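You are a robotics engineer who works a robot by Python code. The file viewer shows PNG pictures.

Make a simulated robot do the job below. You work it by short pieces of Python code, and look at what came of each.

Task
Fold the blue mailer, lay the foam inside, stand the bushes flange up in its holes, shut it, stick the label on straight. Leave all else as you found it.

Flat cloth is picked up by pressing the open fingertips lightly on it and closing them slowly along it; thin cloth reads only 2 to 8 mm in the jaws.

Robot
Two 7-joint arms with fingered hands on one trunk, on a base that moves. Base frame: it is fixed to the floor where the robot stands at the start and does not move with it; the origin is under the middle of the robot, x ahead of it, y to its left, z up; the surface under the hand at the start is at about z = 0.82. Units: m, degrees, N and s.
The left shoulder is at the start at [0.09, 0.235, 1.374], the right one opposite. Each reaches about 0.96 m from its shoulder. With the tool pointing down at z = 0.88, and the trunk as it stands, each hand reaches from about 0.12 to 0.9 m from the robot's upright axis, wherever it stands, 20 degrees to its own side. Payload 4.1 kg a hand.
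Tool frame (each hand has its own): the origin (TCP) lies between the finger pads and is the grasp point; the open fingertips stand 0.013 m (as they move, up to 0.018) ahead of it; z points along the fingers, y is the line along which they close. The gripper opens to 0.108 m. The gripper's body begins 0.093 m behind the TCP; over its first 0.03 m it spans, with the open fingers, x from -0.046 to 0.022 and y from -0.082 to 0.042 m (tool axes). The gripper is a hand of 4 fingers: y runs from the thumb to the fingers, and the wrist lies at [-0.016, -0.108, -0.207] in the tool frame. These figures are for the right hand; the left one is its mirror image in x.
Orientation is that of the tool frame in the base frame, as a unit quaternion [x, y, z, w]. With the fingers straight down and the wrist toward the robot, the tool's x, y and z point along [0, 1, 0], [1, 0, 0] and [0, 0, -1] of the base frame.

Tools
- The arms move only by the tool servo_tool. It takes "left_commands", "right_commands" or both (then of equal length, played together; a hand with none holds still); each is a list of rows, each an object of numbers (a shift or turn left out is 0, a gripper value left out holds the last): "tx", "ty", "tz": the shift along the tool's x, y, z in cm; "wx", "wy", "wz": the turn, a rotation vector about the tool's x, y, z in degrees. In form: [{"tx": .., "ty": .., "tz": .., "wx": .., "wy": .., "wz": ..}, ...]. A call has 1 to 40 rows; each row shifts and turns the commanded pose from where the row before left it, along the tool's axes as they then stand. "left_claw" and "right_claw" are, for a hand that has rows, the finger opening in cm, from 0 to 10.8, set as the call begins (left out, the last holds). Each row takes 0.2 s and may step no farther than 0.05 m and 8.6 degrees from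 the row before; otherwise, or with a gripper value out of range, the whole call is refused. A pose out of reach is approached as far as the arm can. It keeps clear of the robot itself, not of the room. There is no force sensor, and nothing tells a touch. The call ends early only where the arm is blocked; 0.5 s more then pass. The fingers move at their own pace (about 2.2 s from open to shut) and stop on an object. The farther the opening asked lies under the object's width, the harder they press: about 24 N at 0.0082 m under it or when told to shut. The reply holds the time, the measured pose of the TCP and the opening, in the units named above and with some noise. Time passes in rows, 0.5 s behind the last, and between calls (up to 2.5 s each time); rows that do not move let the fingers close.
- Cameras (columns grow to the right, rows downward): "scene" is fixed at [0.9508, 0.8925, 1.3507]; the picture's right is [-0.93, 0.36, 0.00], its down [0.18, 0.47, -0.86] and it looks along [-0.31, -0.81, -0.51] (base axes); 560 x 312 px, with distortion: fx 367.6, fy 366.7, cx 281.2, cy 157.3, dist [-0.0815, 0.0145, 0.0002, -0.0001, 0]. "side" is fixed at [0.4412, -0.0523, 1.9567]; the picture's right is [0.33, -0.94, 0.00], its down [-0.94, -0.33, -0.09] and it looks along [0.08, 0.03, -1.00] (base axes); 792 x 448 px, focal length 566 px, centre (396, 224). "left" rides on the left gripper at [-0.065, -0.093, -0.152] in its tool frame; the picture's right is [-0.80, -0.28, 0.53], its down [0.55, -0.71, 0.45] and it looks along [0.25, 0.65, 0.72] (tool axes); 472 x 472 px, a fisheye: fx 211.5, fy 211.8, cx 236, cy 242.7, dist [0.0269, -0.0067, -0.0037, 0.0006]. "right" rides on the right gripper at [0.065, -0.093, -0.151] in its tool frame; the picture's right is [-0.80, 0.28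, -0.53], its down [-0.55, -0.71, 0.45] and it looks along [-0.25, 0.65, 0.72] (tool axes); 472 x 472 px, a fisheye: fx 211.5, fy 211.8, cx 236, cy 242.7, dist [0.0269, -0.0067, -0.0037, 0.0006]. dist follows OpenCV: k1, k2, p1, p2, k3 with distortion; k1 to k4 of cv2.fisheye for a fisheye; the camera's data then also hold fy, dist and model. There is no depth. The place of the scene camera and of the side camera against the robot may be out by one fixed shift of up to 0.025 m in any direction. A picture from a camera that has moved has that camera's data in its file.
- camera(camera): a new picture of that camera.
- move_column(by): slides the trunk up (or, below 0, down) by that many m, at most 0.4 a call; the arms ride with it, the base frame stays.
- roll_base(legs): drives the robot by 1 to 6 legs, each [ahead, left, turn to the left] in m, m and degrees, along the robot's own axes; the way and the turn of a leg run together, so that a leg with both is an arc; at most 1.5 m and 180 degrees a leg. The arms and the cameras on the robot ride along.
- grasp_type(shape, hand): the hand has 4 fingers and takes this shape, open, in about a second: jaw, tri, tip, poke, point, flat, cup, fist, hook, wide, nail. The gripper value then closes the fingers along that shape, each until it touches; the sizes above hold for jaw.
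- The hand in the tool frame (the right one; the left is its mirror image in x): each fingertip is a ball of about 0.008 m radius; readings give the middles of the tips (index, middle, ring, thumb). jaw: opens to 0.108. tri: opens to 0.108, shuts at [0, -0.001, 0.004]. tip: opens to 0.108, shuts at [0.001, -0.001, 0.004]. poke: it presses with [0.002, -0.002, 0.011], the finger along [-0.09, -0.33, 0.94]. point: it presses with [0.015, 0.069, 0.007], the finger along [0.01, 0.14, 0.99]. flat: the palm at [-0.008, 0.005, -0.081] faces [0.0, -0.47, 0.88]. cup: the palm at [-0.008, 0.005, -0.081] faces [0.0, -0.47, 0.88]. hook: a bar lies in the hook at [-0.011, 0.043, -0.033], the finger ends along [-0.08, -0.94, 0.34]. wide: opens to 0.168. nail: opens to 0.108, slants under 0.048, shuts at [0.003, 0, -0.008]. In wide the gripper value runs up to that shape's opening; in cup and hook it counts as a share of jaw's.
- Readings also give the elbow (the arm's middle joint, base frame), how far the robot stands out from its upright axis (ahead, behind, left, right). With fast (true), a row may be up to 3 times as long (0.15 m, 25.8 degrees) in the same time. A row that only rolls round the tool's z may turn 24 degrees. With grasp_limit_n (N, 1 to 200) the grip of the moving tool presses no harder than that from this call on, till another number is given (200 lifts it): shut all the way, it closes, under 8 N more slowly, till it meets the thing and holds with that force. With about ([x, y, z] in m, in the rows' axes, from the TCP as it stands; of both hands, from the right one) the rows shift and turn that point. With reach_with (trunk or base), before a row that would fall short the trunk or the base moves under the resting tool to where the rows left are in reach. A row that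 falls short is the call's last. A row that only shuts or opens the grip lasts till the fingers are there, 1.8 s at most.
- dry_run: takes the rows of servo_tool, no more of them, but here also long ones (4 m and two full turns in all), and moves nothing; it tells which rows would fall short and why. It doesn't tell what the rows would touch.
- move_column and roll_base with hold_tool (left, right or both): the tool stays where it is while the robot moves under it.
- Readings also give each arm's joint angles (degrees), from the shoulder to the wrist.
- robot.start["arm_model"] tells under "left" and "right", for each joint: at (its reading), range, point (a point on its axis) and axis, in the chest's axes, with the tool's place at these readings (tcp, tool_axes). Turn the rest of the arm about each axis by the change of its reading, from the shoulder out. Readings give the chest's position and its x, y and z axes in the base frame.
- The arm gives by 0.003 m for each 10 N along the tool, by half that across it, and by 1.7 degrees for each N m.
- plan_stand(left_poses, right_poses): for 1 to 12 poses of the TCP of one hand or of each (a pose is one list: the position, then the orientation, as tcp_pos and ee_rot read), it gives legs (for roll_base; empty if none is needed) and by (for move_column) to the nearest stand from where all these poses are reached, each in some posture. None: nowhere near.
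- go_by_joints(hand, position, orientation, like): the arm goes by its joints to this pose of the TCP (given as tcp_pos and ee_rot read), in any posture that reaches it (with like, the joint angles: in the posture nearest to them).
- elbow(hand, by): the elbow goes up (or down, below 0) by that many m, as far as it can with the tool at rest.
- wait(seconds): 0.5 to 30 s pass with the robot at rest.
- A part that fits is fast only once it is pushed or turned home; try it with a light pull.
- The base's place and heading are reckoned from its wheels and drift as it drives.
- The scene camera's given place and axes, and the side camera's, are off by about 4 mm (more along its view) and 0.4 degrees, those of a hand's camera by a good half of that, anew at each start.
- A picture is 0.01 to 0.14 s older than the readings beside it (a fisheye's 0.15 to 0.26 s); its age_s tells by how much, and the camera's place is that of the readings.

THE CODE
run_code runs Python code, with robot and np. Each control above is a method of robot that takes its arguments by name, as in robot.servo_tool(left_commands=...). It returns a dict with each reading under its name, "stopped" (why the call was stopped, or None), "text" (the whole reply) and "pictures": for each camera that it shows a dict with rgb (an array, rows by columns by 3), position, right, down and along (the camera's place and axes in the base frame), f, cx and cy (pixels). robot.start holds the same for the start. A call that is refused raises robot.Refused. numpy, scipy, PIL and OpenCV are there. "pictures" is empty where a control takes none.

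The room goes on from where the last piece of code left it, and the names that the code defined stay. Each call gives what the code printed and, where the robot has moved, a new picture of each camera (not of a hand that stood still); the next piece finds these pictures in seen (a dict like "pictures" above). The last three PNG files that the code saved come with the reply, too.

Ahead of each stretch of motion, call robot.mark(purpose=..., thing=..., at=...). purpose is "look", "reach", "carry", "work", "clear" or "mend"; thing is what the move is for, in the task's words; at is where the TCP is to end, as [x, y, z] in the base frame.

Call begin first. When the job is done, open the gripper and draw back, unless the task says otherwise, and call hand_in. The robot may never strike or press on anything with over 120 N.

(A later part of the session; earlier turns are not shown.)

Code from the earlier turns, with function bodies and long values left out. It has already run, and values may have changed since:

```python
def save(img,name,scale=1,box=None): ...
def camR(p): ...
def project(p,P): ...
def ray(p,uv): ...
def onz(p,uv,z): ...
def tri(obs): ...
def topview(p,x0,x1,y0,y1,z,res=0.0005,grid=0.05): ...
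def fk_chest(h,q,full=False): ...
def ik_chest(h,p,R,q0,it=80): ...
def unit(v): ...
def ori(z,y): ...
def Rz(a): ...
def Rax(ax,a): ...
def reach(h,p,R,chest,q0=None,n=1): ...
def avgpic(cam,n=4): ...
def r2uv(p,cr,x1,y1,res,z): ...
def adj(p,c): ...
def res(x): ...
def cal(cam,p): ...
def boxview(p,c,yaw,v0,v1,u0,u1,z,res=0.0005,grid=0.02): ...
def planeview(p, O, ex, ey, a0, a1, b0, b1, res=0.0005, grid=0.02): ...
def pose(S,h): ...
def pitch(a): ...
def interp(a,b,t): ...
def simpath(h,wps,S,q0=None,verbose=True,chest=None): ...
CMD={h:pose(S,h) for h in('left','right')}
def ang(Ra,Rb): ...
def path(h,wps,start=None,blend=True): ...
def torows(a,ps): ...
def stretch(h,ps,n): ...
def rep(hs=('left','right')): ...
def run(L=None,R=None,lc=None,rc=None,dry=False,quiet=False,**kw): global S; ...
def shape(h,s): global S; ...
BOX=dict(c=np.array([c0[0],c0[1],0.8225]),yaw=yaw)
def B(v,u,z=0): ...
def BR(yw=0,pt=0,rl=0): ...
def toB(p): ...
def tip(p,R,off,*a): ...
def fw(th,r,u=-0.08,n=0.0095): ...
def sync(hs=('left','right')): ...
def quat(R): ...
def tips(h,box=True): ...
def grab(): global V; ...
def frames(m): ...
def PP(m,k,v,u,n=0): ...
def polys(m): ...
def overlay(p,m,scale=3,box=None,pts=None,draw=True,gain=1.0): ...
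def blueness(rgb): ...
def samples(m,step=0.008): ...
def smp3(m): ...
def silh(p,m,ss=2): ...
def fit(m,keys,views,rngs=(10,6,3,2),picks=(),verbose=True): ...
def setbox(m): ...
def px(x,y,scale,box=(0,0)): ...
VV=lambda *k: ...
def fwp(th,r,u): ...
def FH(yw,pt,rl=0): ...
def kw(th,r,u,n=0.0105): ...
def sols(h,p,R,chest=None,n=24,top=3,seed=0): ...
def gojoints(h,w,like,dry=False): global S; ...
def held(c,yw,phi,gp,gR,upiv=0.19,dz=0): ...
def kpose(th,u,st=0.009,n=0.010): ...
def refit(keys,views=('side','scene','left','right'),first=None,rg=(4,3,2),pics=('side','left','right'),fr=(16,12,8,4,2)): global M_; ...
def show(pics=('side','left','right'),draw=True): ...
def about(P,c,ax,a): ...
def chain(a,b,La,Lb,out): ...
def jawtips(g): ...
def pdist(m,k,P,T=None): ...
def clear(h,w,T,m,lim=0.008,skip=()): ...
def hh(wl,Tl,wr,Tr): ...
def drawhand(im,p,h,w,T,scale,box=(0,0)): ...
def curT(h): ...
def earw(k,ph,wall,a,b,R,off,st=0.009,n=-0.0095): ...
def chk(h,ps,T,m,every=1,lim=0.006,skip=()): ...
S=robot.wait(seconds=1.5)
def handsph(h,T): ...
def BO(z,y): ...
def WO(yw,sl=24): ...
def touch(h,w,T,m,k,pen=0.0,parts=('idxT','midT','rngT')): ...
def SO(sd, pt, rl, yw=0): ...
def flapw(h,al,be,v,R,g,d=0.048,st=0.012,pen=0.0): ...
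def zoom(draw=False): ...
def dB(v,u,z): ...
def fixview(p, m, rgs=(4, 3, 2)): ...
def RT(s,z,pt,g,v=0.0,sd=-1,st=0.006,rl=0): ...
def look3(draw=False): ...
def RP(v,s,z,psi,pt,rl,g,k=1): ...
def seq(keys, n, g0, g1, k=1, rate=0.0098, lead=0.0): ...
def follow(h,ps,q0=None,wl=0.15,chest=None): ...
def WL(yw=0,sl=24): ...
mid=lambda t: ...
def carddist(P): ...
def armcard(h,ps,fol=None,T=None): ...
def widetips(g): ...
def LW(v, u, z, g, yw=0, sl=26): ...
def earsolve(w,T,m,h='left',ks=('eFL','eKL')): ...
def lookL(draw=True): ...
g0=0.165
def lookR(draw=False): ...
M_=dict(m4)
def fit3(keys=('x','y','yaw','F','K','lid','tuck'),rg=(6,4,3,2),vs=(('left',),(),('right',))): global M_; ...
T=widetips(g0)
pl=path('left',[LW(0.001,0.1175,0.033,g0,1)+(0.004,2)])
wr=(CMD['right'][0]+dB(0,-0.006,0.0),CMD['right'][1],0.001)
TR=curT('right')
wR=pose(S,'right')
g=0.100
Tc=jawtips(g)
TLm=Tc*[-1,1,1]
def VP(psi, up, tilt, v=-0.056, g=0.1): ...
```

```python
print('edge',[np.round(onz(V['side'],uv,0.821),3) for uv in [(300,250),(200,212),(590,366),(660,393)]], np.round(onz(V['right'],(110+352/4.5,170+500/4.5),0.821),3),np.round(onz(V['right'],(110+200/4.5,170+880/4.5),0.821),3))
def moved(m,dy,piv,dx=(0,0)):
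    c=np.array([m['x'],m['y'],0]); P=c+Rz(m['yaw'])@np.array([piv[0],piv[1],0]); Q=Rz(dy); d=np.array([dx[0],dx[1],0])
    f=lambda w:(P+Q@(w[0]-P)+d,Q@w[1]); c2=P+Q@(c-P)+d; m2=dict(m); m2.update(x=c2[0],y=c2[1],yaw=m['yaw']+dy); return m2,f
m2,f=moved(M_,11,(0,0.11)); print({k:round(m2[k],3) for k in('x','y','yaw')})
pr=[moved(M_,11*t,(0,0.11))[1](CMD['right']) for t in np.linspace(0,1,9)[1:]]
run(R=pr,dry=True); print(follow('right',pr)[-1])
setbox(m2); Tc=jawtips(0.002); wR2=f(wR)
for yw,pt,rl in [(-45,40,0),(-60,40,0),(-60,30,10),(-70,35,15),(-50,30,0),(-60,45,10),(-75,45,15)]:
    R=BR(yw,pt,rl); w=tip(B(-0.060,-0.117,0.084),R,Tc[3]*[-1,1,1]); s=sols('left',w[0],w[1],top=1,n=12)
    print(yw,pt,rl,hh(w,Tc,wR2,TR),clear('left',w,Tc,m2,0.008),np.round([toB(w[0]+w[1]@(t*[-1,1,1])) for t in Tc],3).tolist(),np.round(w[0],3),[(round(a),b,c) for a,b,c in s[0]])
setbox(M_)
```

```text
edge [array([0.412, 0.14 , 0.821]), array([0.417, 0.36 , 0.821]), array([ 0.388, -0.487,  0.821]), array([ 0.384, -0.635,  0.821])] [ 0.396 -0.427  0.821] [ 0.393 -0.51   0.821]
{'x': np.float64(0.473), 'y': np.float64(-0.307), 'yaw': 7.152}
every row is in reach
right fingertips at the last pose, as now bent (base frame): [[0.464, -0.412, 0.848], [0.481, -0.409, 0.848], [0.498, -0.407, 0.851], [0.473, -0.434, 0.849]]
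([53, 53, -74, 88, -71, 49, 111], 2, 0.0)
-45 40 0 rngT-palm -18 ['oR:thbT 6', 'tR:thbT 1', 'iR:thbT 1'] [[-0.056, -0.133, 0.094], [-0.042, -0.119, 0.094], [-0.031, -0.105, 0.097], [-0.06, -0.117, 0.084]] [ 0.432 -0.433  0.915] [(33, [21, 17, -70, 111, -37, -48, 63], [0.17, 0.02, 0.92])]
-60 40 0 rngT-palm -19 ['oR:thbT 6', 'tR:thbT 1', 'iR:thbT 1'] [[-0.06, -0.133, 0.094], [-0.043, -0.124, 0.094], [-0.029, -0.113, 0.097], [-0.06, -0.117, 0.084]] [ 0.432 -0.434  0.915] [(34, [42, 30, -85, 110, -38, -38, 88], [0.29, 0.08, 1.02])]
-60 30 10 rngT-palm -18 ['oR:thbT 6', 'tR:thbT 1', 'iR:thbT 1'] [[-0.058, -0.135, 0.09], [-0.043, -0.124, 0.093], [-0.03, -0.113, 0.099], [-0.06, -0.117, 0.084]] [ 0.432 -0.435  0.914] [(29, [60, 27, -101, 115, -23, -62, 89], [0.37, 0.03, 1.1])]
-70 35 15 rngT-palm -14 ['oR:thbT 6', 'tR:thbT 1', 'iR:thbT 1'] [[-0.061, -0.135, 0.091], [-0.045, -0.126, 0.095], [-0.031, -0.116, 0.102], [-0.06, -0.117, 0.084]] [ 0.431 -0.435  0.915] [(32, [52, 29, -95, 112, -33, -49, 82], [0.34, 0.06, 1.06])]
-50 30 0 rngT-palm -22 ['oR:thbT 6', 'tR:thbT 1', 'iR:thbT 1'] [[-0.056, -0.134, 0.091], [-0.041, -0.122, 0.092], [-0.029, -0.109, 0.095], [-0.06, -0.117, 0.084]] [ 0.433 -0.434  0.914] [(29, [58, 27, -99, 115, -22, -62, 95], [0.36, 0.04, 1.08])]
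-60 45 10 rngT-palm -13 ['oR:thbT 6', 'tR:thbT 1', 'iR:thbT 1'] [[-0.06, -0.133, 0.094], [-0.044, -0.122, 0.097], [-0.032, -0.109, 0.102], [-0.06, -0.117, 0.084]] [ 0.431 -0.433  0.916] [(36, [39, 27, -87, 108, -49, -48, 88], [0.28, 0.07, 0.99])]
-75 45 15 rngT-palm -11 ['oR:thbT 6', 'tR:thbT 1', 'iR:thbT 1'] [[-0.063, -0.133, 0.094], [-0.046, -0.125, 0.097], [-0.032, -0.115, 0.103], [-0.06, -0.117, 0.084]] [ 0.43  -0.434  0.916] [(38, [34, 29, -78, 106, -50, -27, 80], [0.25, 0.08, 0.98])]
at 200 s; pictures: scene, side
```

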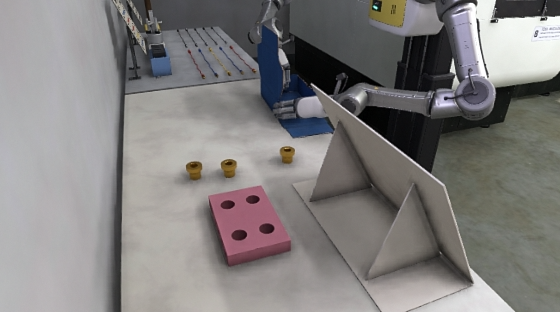

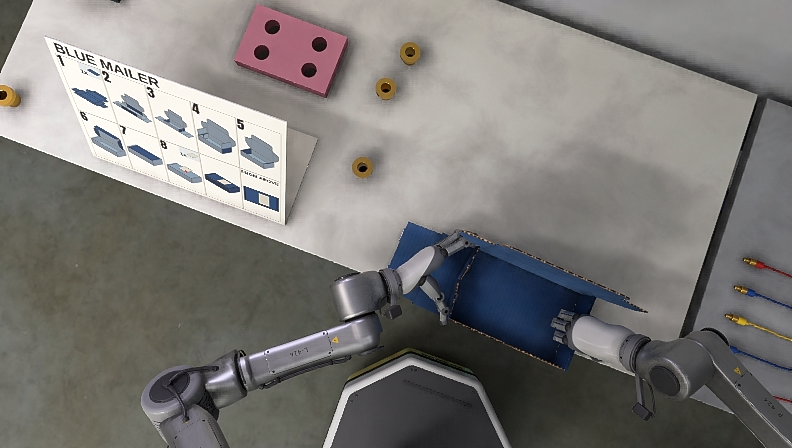

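```python
setbox(m2); res=[]
n2,C2,r2=handsph('right',TR); P2=C2@wR2[1].T+wR2[0]; Fr=frames(m2); mflat=dict(m2); mflat.update(tR=90,iR=90); Fr=frames(mflat)
for g in (0.002,0.03,0.05,0.07):
    Tc=jawtips(g); n1,C1,r1=handsph('left',Tc); Tm=Tc*[-1,1,1]
    for nm,off in (('im',(Tm[0]+Tm[1])/2),('mid',Tm[1]),('rng',Tm[2]),('mr',(Tm[1]+Tm[2])/2),('thb',Tm[3])):
      for yw in (0,-15,-30,-45,-60,-75,-90):
        for pt in (20,35,50,65):
          for rl in (-15,0,15,30):
            R=BR(yw,pt,rl); w=tip(B(-0.062,-0.117,0.080),R,off); P=C1@R.T+w[0]
            d=(np.linalg.norm(P[:,None]-P2[None],axis=2)-r1[:,None]-r2[None]).min()
            if d<0.005: continue
            db=min((pdist(mflat,k,P,Fr)-r1-0.001).min() for k in('F','base'))
            dt=(pdist(mflat,'tR',P,Fr)-r1-0.001); j=dt.argmin()
            if db<0.003: continue
            k={'idxT':0,'midT':1,'rngT':2,'thbT':3}.get(n1[j])
            if k is None or dt[j]<-0.004: continue
            idx=[i for i,n in enumerate(n1) if n==n1[j]]; ax=unit(P[idx[-1]]-P[idx[0]])
            res.append((round(np.degrees(np.arccos(-ax[2]))),g,nm,n1[j],yw,pt,rl,round(d*1e3),round(db*1e3),round(dt[j]*1e3)))
setbox(M_); print(len(res))
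for r_ in sorted([r_ for r_ in res if r_[4]<=-30])[:28]: print(r_)
print()
for r_ in sorted([r_ for r_ in res if r_[4]>-30])[:10]: print(r_)
```

```text
749
(2, 0.03, 'rng', 'rngT', -60, 35, 0, 12, 5, 2)
(2, 0.03, 'rng', 'rngT', -45, 35, 0, 12, 6, 2)
(2, 0.03, 'rng', 'rngT', -30, 35, 0, 12, 6, 2)
(3, 0.03, 'mid', 'midT', -30, 35, 0, 6, 6, 2)
(3, 0.03, 'mr', 'midT', -45, 35, 0, 6, 4, 1)
(3, 0.03, 'mr', 'midT', -30, 35, 0, 8, 5, 2)
(3, 0.03, 'rng', 'midT', -75, 35, 0, 12, 4, 1)
(3, 0.05, 'mid', 'midT', -30, 35, 0, 9, 6, 2)
(3, 0.05, 'mr', 'midT', -45, 35, 0, 10, 4, 1)
(3, 0.05, 'mr', 'midT', -30, 35, 0, 13, 5, 2)
(3, 0.05, 'rng', 'midT', -75, 35, 0, 13, 4, 1)
(3, 0.07, 'rng', 'rngT', -45, 20, 0, 11, 6, 2)
(3, 0.07, 'rng', 'rngT', -30, 20, 0, 12, 6, 2)
(5, 0.07, 'mr', 'midT', -45, 20, 0, 5, 3, 1)
(5, 0.07, 'mr', 'midT', -30, 20, 0, 7, 5, 1)
(5, 0.07, 'rng', 'midT', -60, 20, 0, 11, 4, 2)
(6, 0.002, 'mr', 'midT', -60, 50, 0, 8, 3, 1)
(6, 0.002, 'mr', 'midT', -45, 50, 0, 11, 4, 2)
(6, 0.002, 'mr', 'midT', -30, 50, 0, 14, 6, 2)
(6, 0.002, 'rng', 'midT', -75, 50, 0, 13, 4, 2)
(6, 0.05, 'rng', 'rngT', -60, 35, 0, 14, 5, 2)
(6, 0.05, 'rng', 'rngT', -45, 35, 0, 15, 6, 2)
(6, 0.05, 'rng', 'rngT', -30, 35, 0, 17, 6, 2)
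(8, 0.002, 'rng', 'rngT', -60, 35, 0, 9, 5, 2)
(8, 0.002, 'rng', 'rngT', -60, 50, 0, 15, 6, 2)
(8, 0.002, 'rng', 'rngT', -45, 35, 0, 8, 6, 2)
(8, 0.002, 'rng', 'rngT', -45, 50, 0, 17, 6, 2)
(8, 0.002, 'rng', 'rngT', -30, 35, 0, 7, 6, 2)

(2, 0.03, 'rng', 'rngT', -15, 35, 0, 12, 6, 2)
(2, 0.03, 'rng', 'rngT', 0, 35, 0, 10, 6, 2)
(3, 0.03, 'mid', 'midT', -15, 35, 0, 10, 6, 2)
(3, 0.03, 'mid', 'midT', 0, 35, 0, 11, 6, 2)
(3, 0.03, 'mr', 'midT', -15, 35, 0, 11, 7, 2)
(3, 0.03, 'mr', 'midT', 0, 35, 0, 9, 7, 2)
(3, 0.05, 'mid', 'midT', -15, 35, 0, 14, 6, 2)
(3, 0.05, 'mid', 'midT', 0, 35, 0, 16, 6, 2)
(3, 0.05, 'mr', 'midT', -15, 35, 0, 16, 7, 2)
(3, 0.05, 'mr', 'midT', 0, 35, 0, 15, 7, 2)
at 200 s; pictures: none, as the robot has not moved
```

```python
Tc=jawtips(0.046); offm=Tc[1]*[-1,1,1]
p1=path('left',[(CMD['left'][0]+dB(0,0.012,0.003),CMD['left'][1],0.004),(CMD['left'][0]+dB(0,0.04,0.03),CMD['left'][1],0.015)])
setbox(m2); Rp=BR(-32,30); wP=tip(B(-0.064,-0.116,0.112),Rp,offm)
mid=lambda t: interp(p1[-1],wP,t)[1]
p2=path('left',[(B(-0.02,0.15,0.125),mid(0.2),0.03),(B(-0.07,0.02,0.145),mid(0.65),0.035),(wP[0]+dB(-0.02,0.025,0.012),mid(0.95),0.03),wP+(0.015,)],start=p1[-1])
n=len(p2); print(len(p1),n)
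ts=np.minimum(np.arange(1,n+1)/9,1); prs=[moved(M_,11*t,(0,0.11)) for t in ts]; pr=[q[1](CMD['right']) for q in prs]
for i,(w,q) in enumerate(zip(p2,prs)):
    T=widetips(max(0.046,0.165-0.009*(i+1))); print(i,clear('left',w,T,q[0],0.012),hh(w,T,q[1](wR),TR))
fo=follow('left',p1+p2); print(fo[-1],max(o[1] for o in fo),min(armcard('left',p1+p2,fo)))
d=run(L=p1+p2,R=[CMD['right']]*len(p1)+pr,dry=True); setbox(M_)
```

```text
6 13
0 ['dL:idxT -9'] idxT-rng 217
1 ['dL:midT 5'] idxT-rng 216
2 [] idxT-palm 191
3 [] idxT-palm 155
4 [] idxT-palm 121
5 [] idxT-palm 89
6 [] idxT-palm 62
7 [] idxT-palm 39
8 [] idxT-palm 28
9 [] midT-palm 24
10 [] rngT-palm 21
11 [] rngT-palm 14
12 [] rngT-palm 9
([21, 9, -75, 117, -35, -76, 60], 3, 0.0) 11 158
every row is in reach
left fingertips at the last pose, as now bent (base frame): [[0.449, -0.462, 0.972], [0.458, -0.445, 0.973], [0.461, -0.428, 0.969], [0.324, -0.383, 0.891]]
right fingertips at the last pose, as now bent (base frame): [[0.463, -0.412, 0.848], [0.481, -0.409, 0.848], [0.497, -0.407, 0.851], [0.472, -0.434, 0.849]]
at 200 s; pictures: scene, side
```

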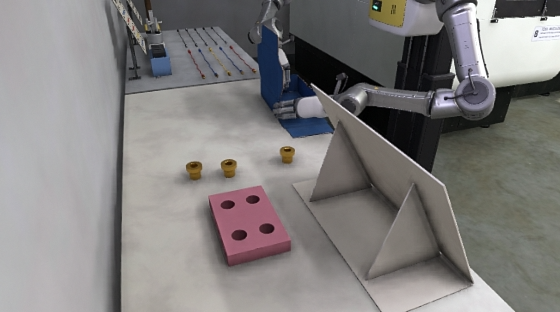

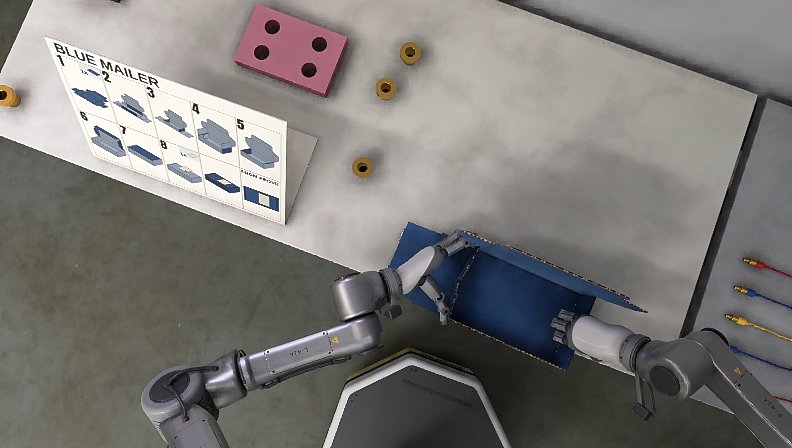

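```python
p1=path('left',[(CMD['left'][0]+dB(0,0.012,0.002),CMD['left'][1],0.004),(CMD['left'][0]+dB(-0.004,0.03,0.008),CMD['left'][1],0.015),(CMD['left'][0]+dB(-0.028,0.045,0.03),CMD['left'][1],0.02)])
chk('left',p1[2:],widetips(0.165),M_,lim=0.004)
setbox(m2)
p2=path('left',[(B(-0.045,0.15,0.125),mid(0.2),0.03),(B(-0.075,0.02,0.145),mid(0.65),0.035),(wP[0]+dB(-0.02,0.025,0.012),mid(0.95),0.03),wP+(0.015,)],start=p1[-1])
n=len(p2); ts=np.minimum(np.arange(1,n+1)/9,1); prs=[moved(M_,11*t,(0,0.11)) for t in ts]; pr=[q[1](CMD['right']) for q in prs]
bad=[clear('left',w,widetips(max(0.046,0.165-0.009*(i+1))),q[0],0.006) for i,(w,q) in enumerate(zip(p2,prs))]; print(bad)
if not any(bad):
    robot.mark(purpose='reach',thing='mailer right wall top',at=wP[0].tolist())
    run(L=p1,lc=16.8); run(L=p2,R=pr,lc=5.0); print(S['left_fingertips'])
    M_=dict(m2); grab(); fit3(rg=(10,8,6,4,3,2)); print(tips('left'),tips('right'))
    save(overlay(V['side'],M_,4,(450,200,700,400),gain=1.4),'a.png'); save(overlay(V['left'],M_,2.3,gain=1.5,draw=False),'b.png'); save(overlay(V['right'],M_,3.5,(70,120,350,380),gain=1.6,draw=False),'c.png')
```

```text
[[], [], [], [], [], [], [], [], [], [], [], [], []]
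left tcp [ 0.4341 -0.1567  0.8876] err mm [-0.7  0.2 -0.4] deg 0.4 gap 0.1678 q [4, 56, -43, 123, 45, -14, 70] elbow [0.07 0.25 1.03]
left tcp [ 0.3926 -0.425   0.9228] err mm [-0.7  1.8 -0.8] deg 0.1 gap 0.05 q [18, 9, -73, 118, -36, -75, 58] elbow [ 0.15 -0.03  0.9 ]
right tcp [ 0.4713 -0.4238  0.8504] err mm [-3.7  0.5 -0.1] deg 0.3 gap 0.011 q [53, 54, -74, 90, -72, 49, 113] elbow [ 0.3  -0.79  1.15]
[[-0.0086, 0.0316, 0.0038], [0.0086, 0.0326, 0.0038], [0.0267, 0.0345, 0.0004], [0.0029, -0.0328, 0.0026]]
{'x': 0.4776, 'y': -0.3043, 'yaw': 4.5, 'F': 92.7, 'K': 90.2, 'lid': 0.6, 'tuck': 5.7} n [336, 266, 146] med 0.27
{'x': 0.4776, 'y': -0.3036, 'yaw': 4.5, 'F': 92.5, 'K': 90.1, 'lid': 0.7, 'tuck': 5.5} n [336, 271] med 0.26
{'x': 0.4779, 'y': -0.3041, 'yaw': 4.6, 'F': 92.4, 'K': 91.0, 'lid': -0.5, 'tuck': 5.7} n [331, 267, 71] med 0.3
[[-0.0732 -0.1357  0.1118]
 [-0.064  -0.1212  0.1123]
 [-0.0551 -0.1054  0.1163]
 [-0.1166 -0.098   0.0806]] [[-0.0248 -0.1074  0.0234]
 [-0.0067 -0.1066  0.0239]
 [ 0.011  -0.105   0.027 ]
 [-0.0178 -0.1276  0.025 ]]
at 205 s; pictures: scene, right, left, side, a.png, b.png, c.png
```

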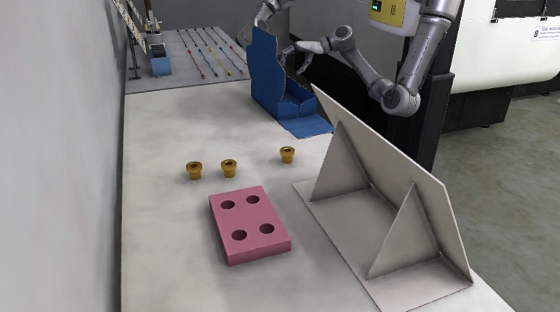

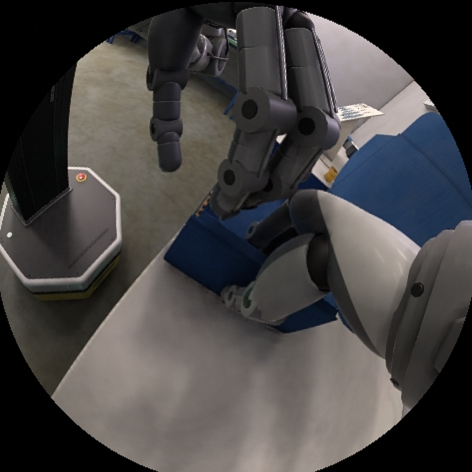

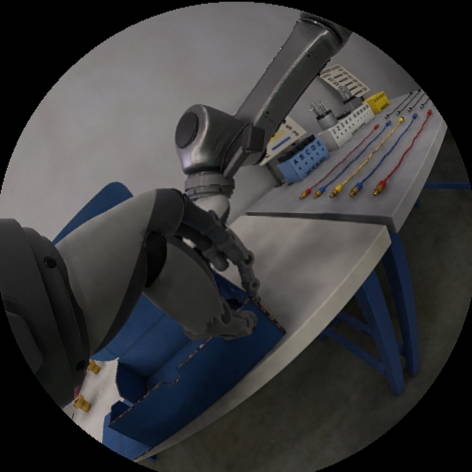

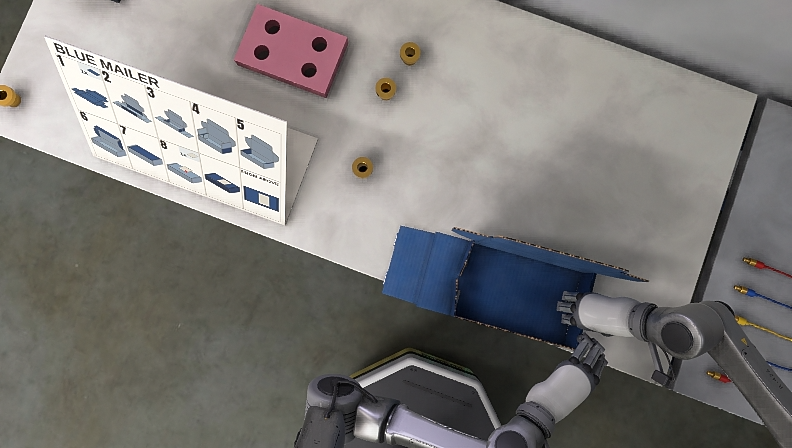

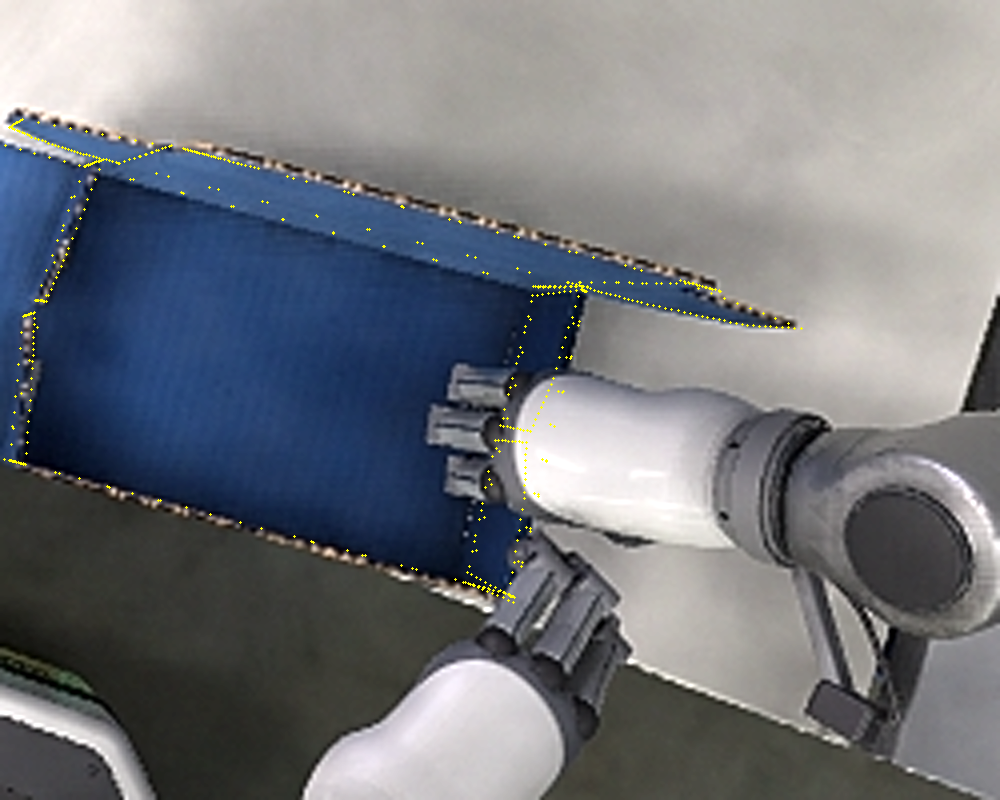

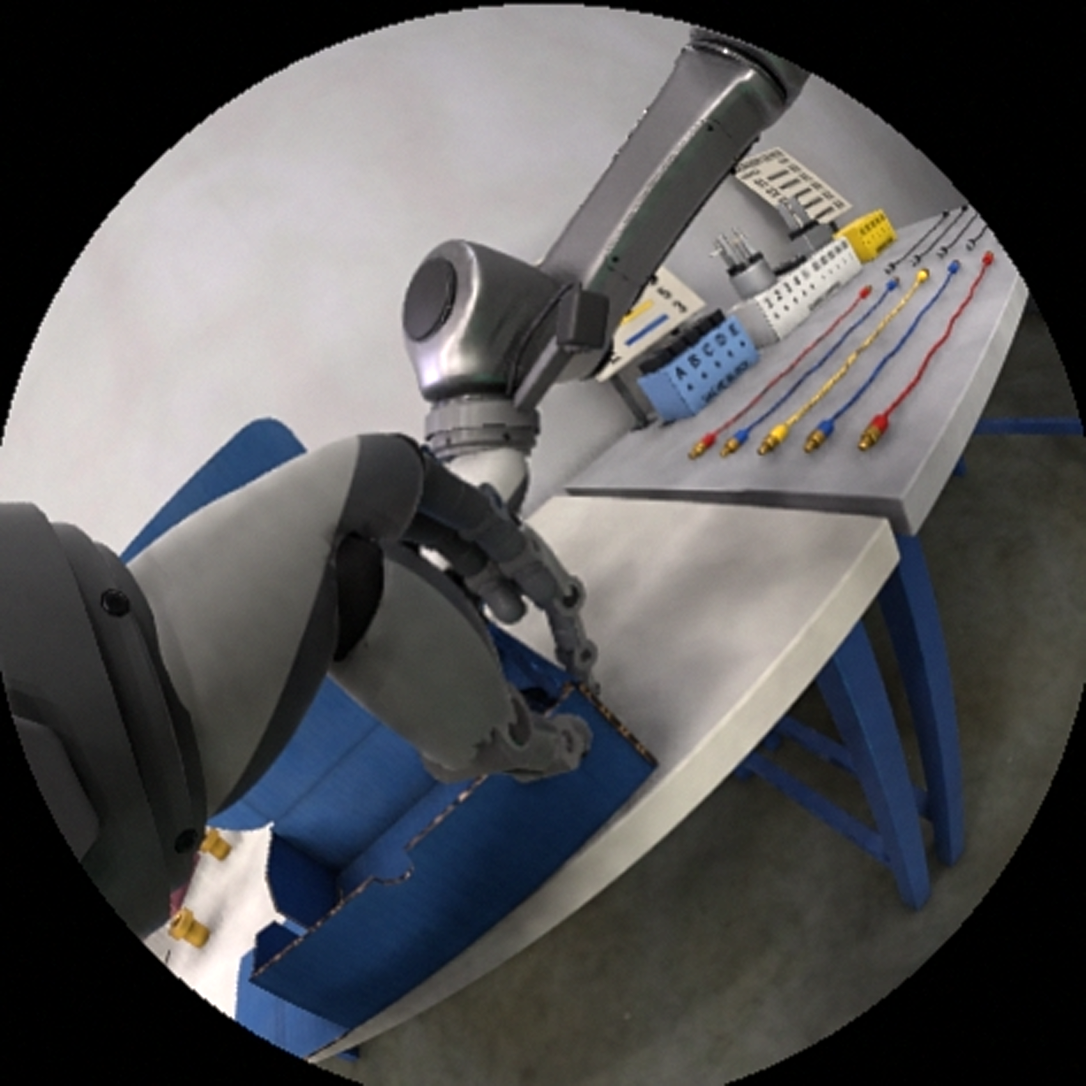

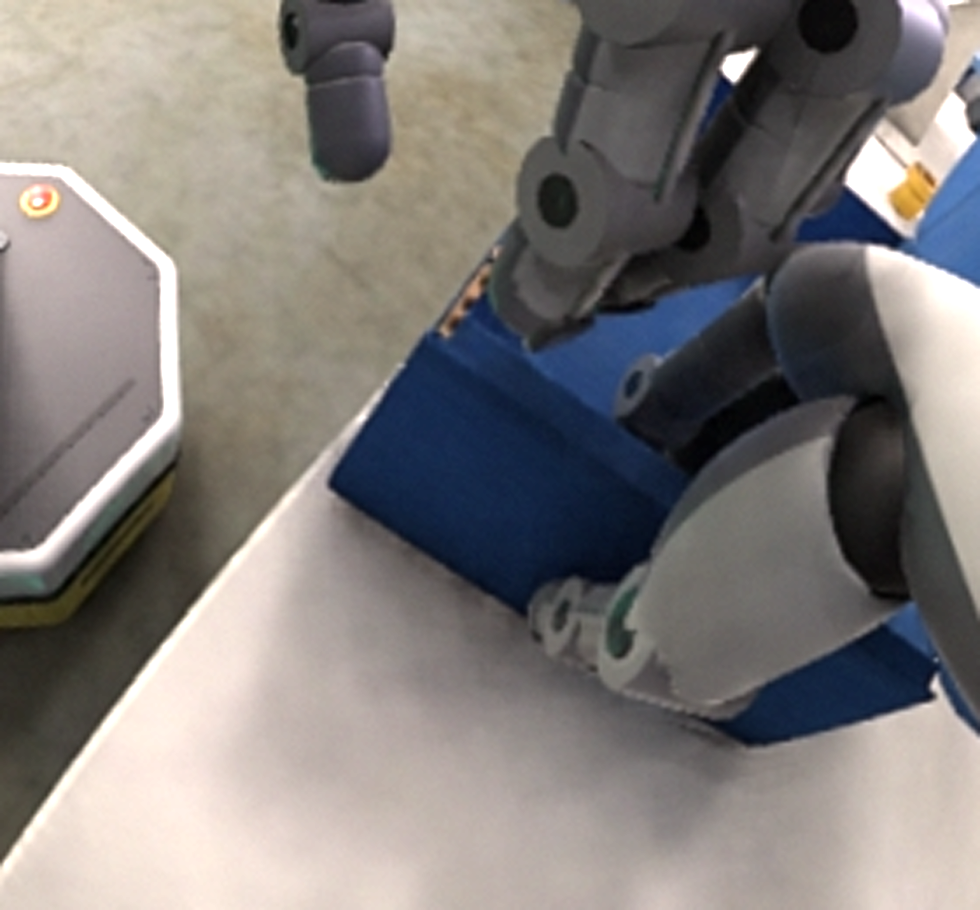

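```python
offm=np.array(S['left_fingertips'][1]); Rp=BR(-32,30)
def LP(z,v=-0.063,u=-0.116,st=0.008): return tip(B(v,u,z),Rp,offm,st,3)
print(hh(LP(0.079),curT('left'),pose(S,'right'),curT('right')))
pl=path('left',[LP(0.095,st=0.01),LP(0.072,st=0.005)])
robot.mark(purpose='work',thing='mailer right wall top',at=pl[-1][0].tolist())
run(L=pl); print(tips('left'),S['left_fingertips'],tips('right')); grab()
def lookP():
    save(overlay(V['left'],M_,9,(190,250,310,360),gain=2.2,draw=False),'b.png'); save(overlay(V['right'],M_,7,(150,160,300,310),gain=1.8,draw=False),'c.png'); save(overlay(V['side'],M_,10,(530,260,630,370),gain=1.8,draw=False),'a.png')
lookP()
```

```text
rngT-palm 3
left tcp [ 0.3924 -0.4174  0.8889] err mm [-1.   1.   6.4] deg 1.0 gap 0.0522 q [17, 13, -74, 115, -38, -67, 61] elbow [ 0.14 -0.    0.9 ]
[[-0.0739 -0.1289  0.0784]
 [-0.0605 -0.1149  0.0803]
 [-0.0547 -0.0993  0.083 ]
 [-0.1152 -0.0896  0.0463]] [[-0.0086, 0.0316, 0.0038], [0.0104, 0.036, 0.0043], [0.0267, 0.0345, 0.0004], [0.0029, -0.0328, 0.0026]] [[-0.0229 -0.1072  0.0226]
 [-0.0045 -0.1071  0.0229]
 [ 0.0129 -0.1047  0.0264]
 [-0.0145 -0.127   0.0236]]
at 207 s; pictures: scene, left, side, b.png, c.png, a.png
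```

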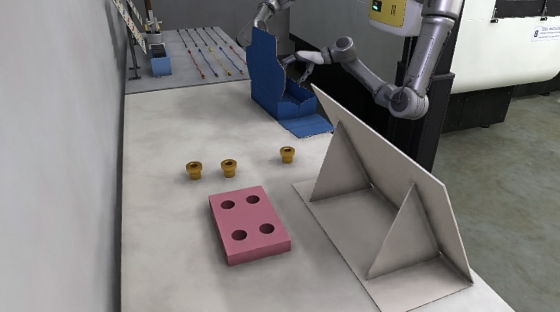

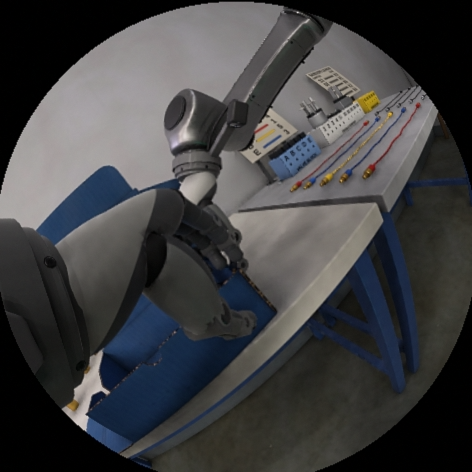

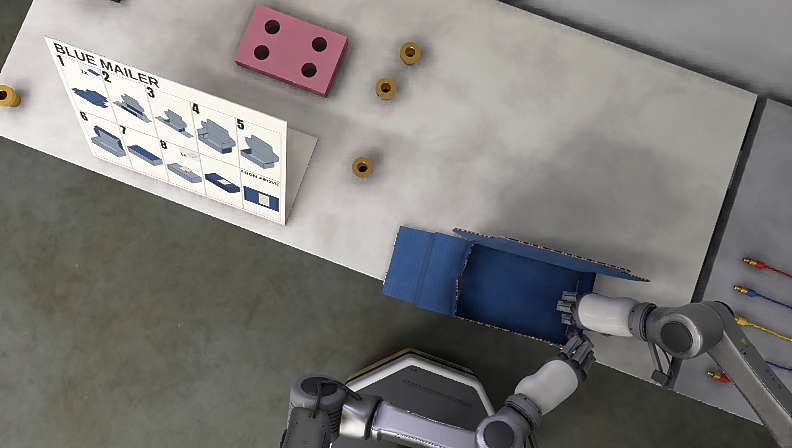

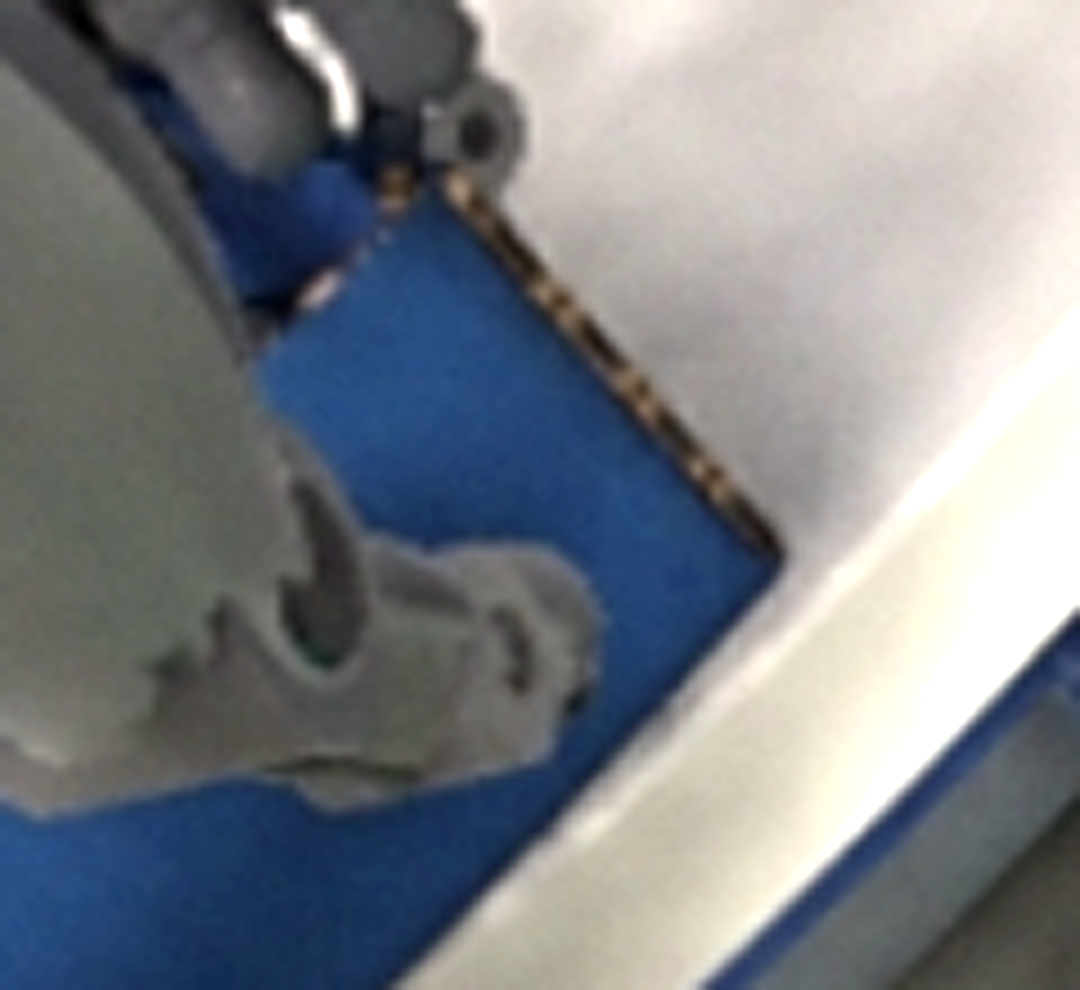

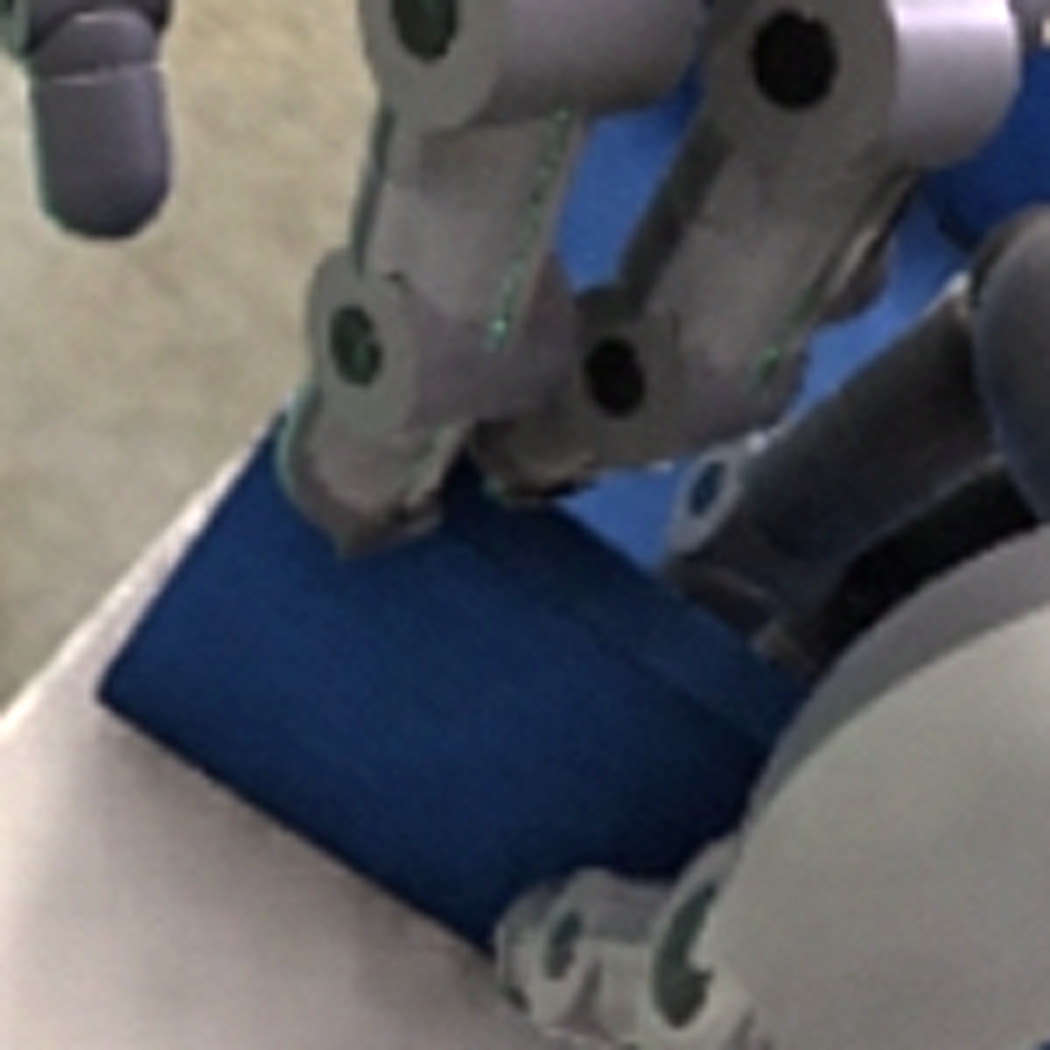

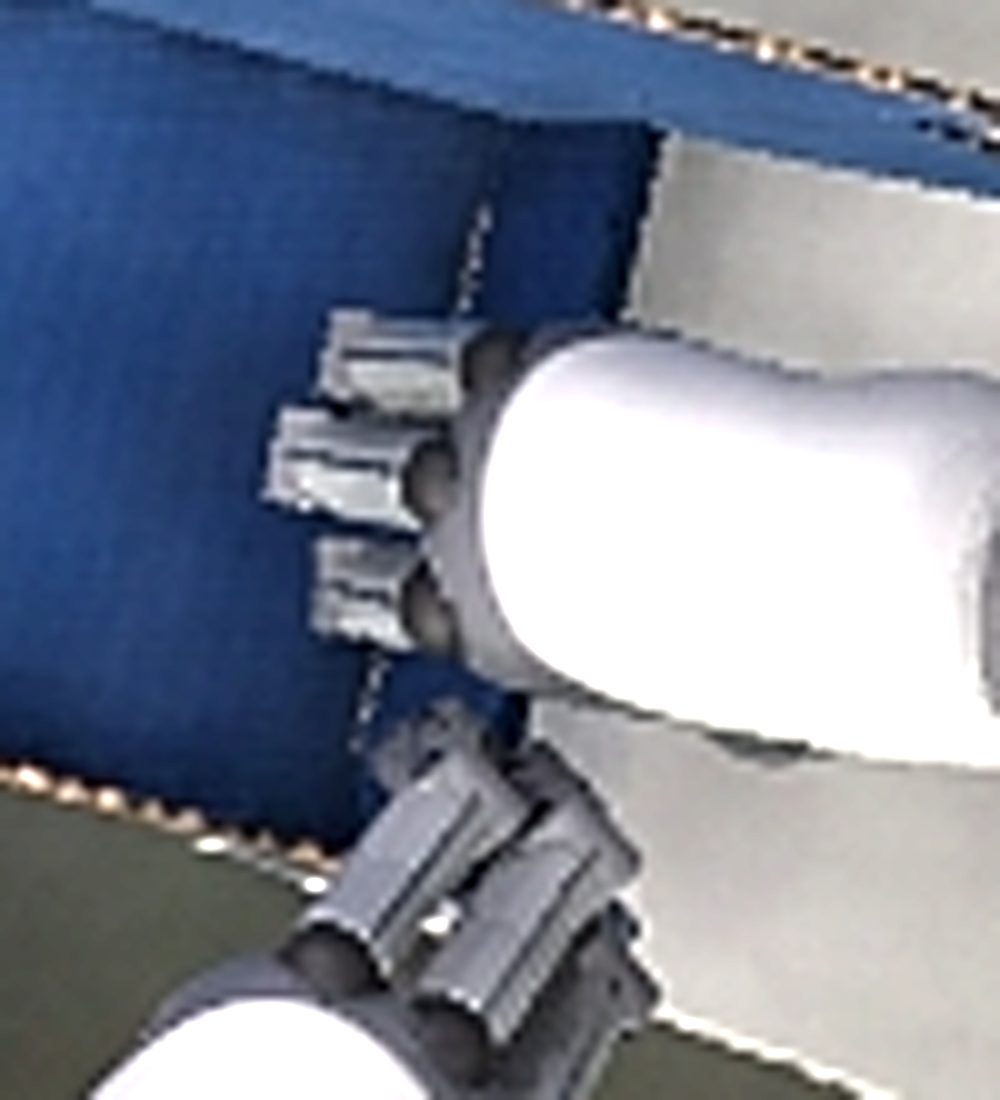

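```python
run(R=[CMD['right']],grasp_limit_n=4)
pl=path('left',[LP(0.056,st=0.004,v=-0.064,u=-0.1165)])
run(L=pl,grasp_limit_n=200); print(tips('left'),S['left_fingertips'],tips('right'),S['right_fingertips']); grab(); lookP()
```

```text
right tcp [ 0.4728 -0.4241  0.8491] err mm [-2.2  0.2 -1.4] deg 0.3 gap 0.0092 q [52, 54, -74, 90, -72, 49, 113] elbow [ 0.3  -0.78  1.15]
left tcp [ 0.3898 -0.4181  0.8813] err mm [-2.6  0.9 14.8] deg 3.1 gap 0.0529 q [16, 14, -75, 113, -41, -65, 64] elbow [0.14 0.   0.9 ]
[[-0.0766 -0.1299  0.0729]
 [-0.0629 -0.1171  0.0752]
 [-0.0579 -0.0995  0.0765]
 [-0.1172 -0.0904  0.0378]] [[-0.009, 0.0328, 0.0033], [0.0091, 0.0381, 0.0041], [0.0267, 0.0345, 0.0004], [0.0029, -0.0328, 0.0026]] [[-0.0253 -0.1069  0.0246]
 [-0.0061 -0.1071  0.0257]
 [ 0.0109 -0.1047  0.0276]
 [-0.017  -0.1306  0.0254]] [[0.0087, 0.0117, 0.0035], [-0.0105, 0.0111, 0.0026], [-0.0275, 0.0131, 0.0008], [0.0009, -0.0122, 0.0028]]
at 210 s; pictures: scene, left, side, b.png, c.png, a.png
```

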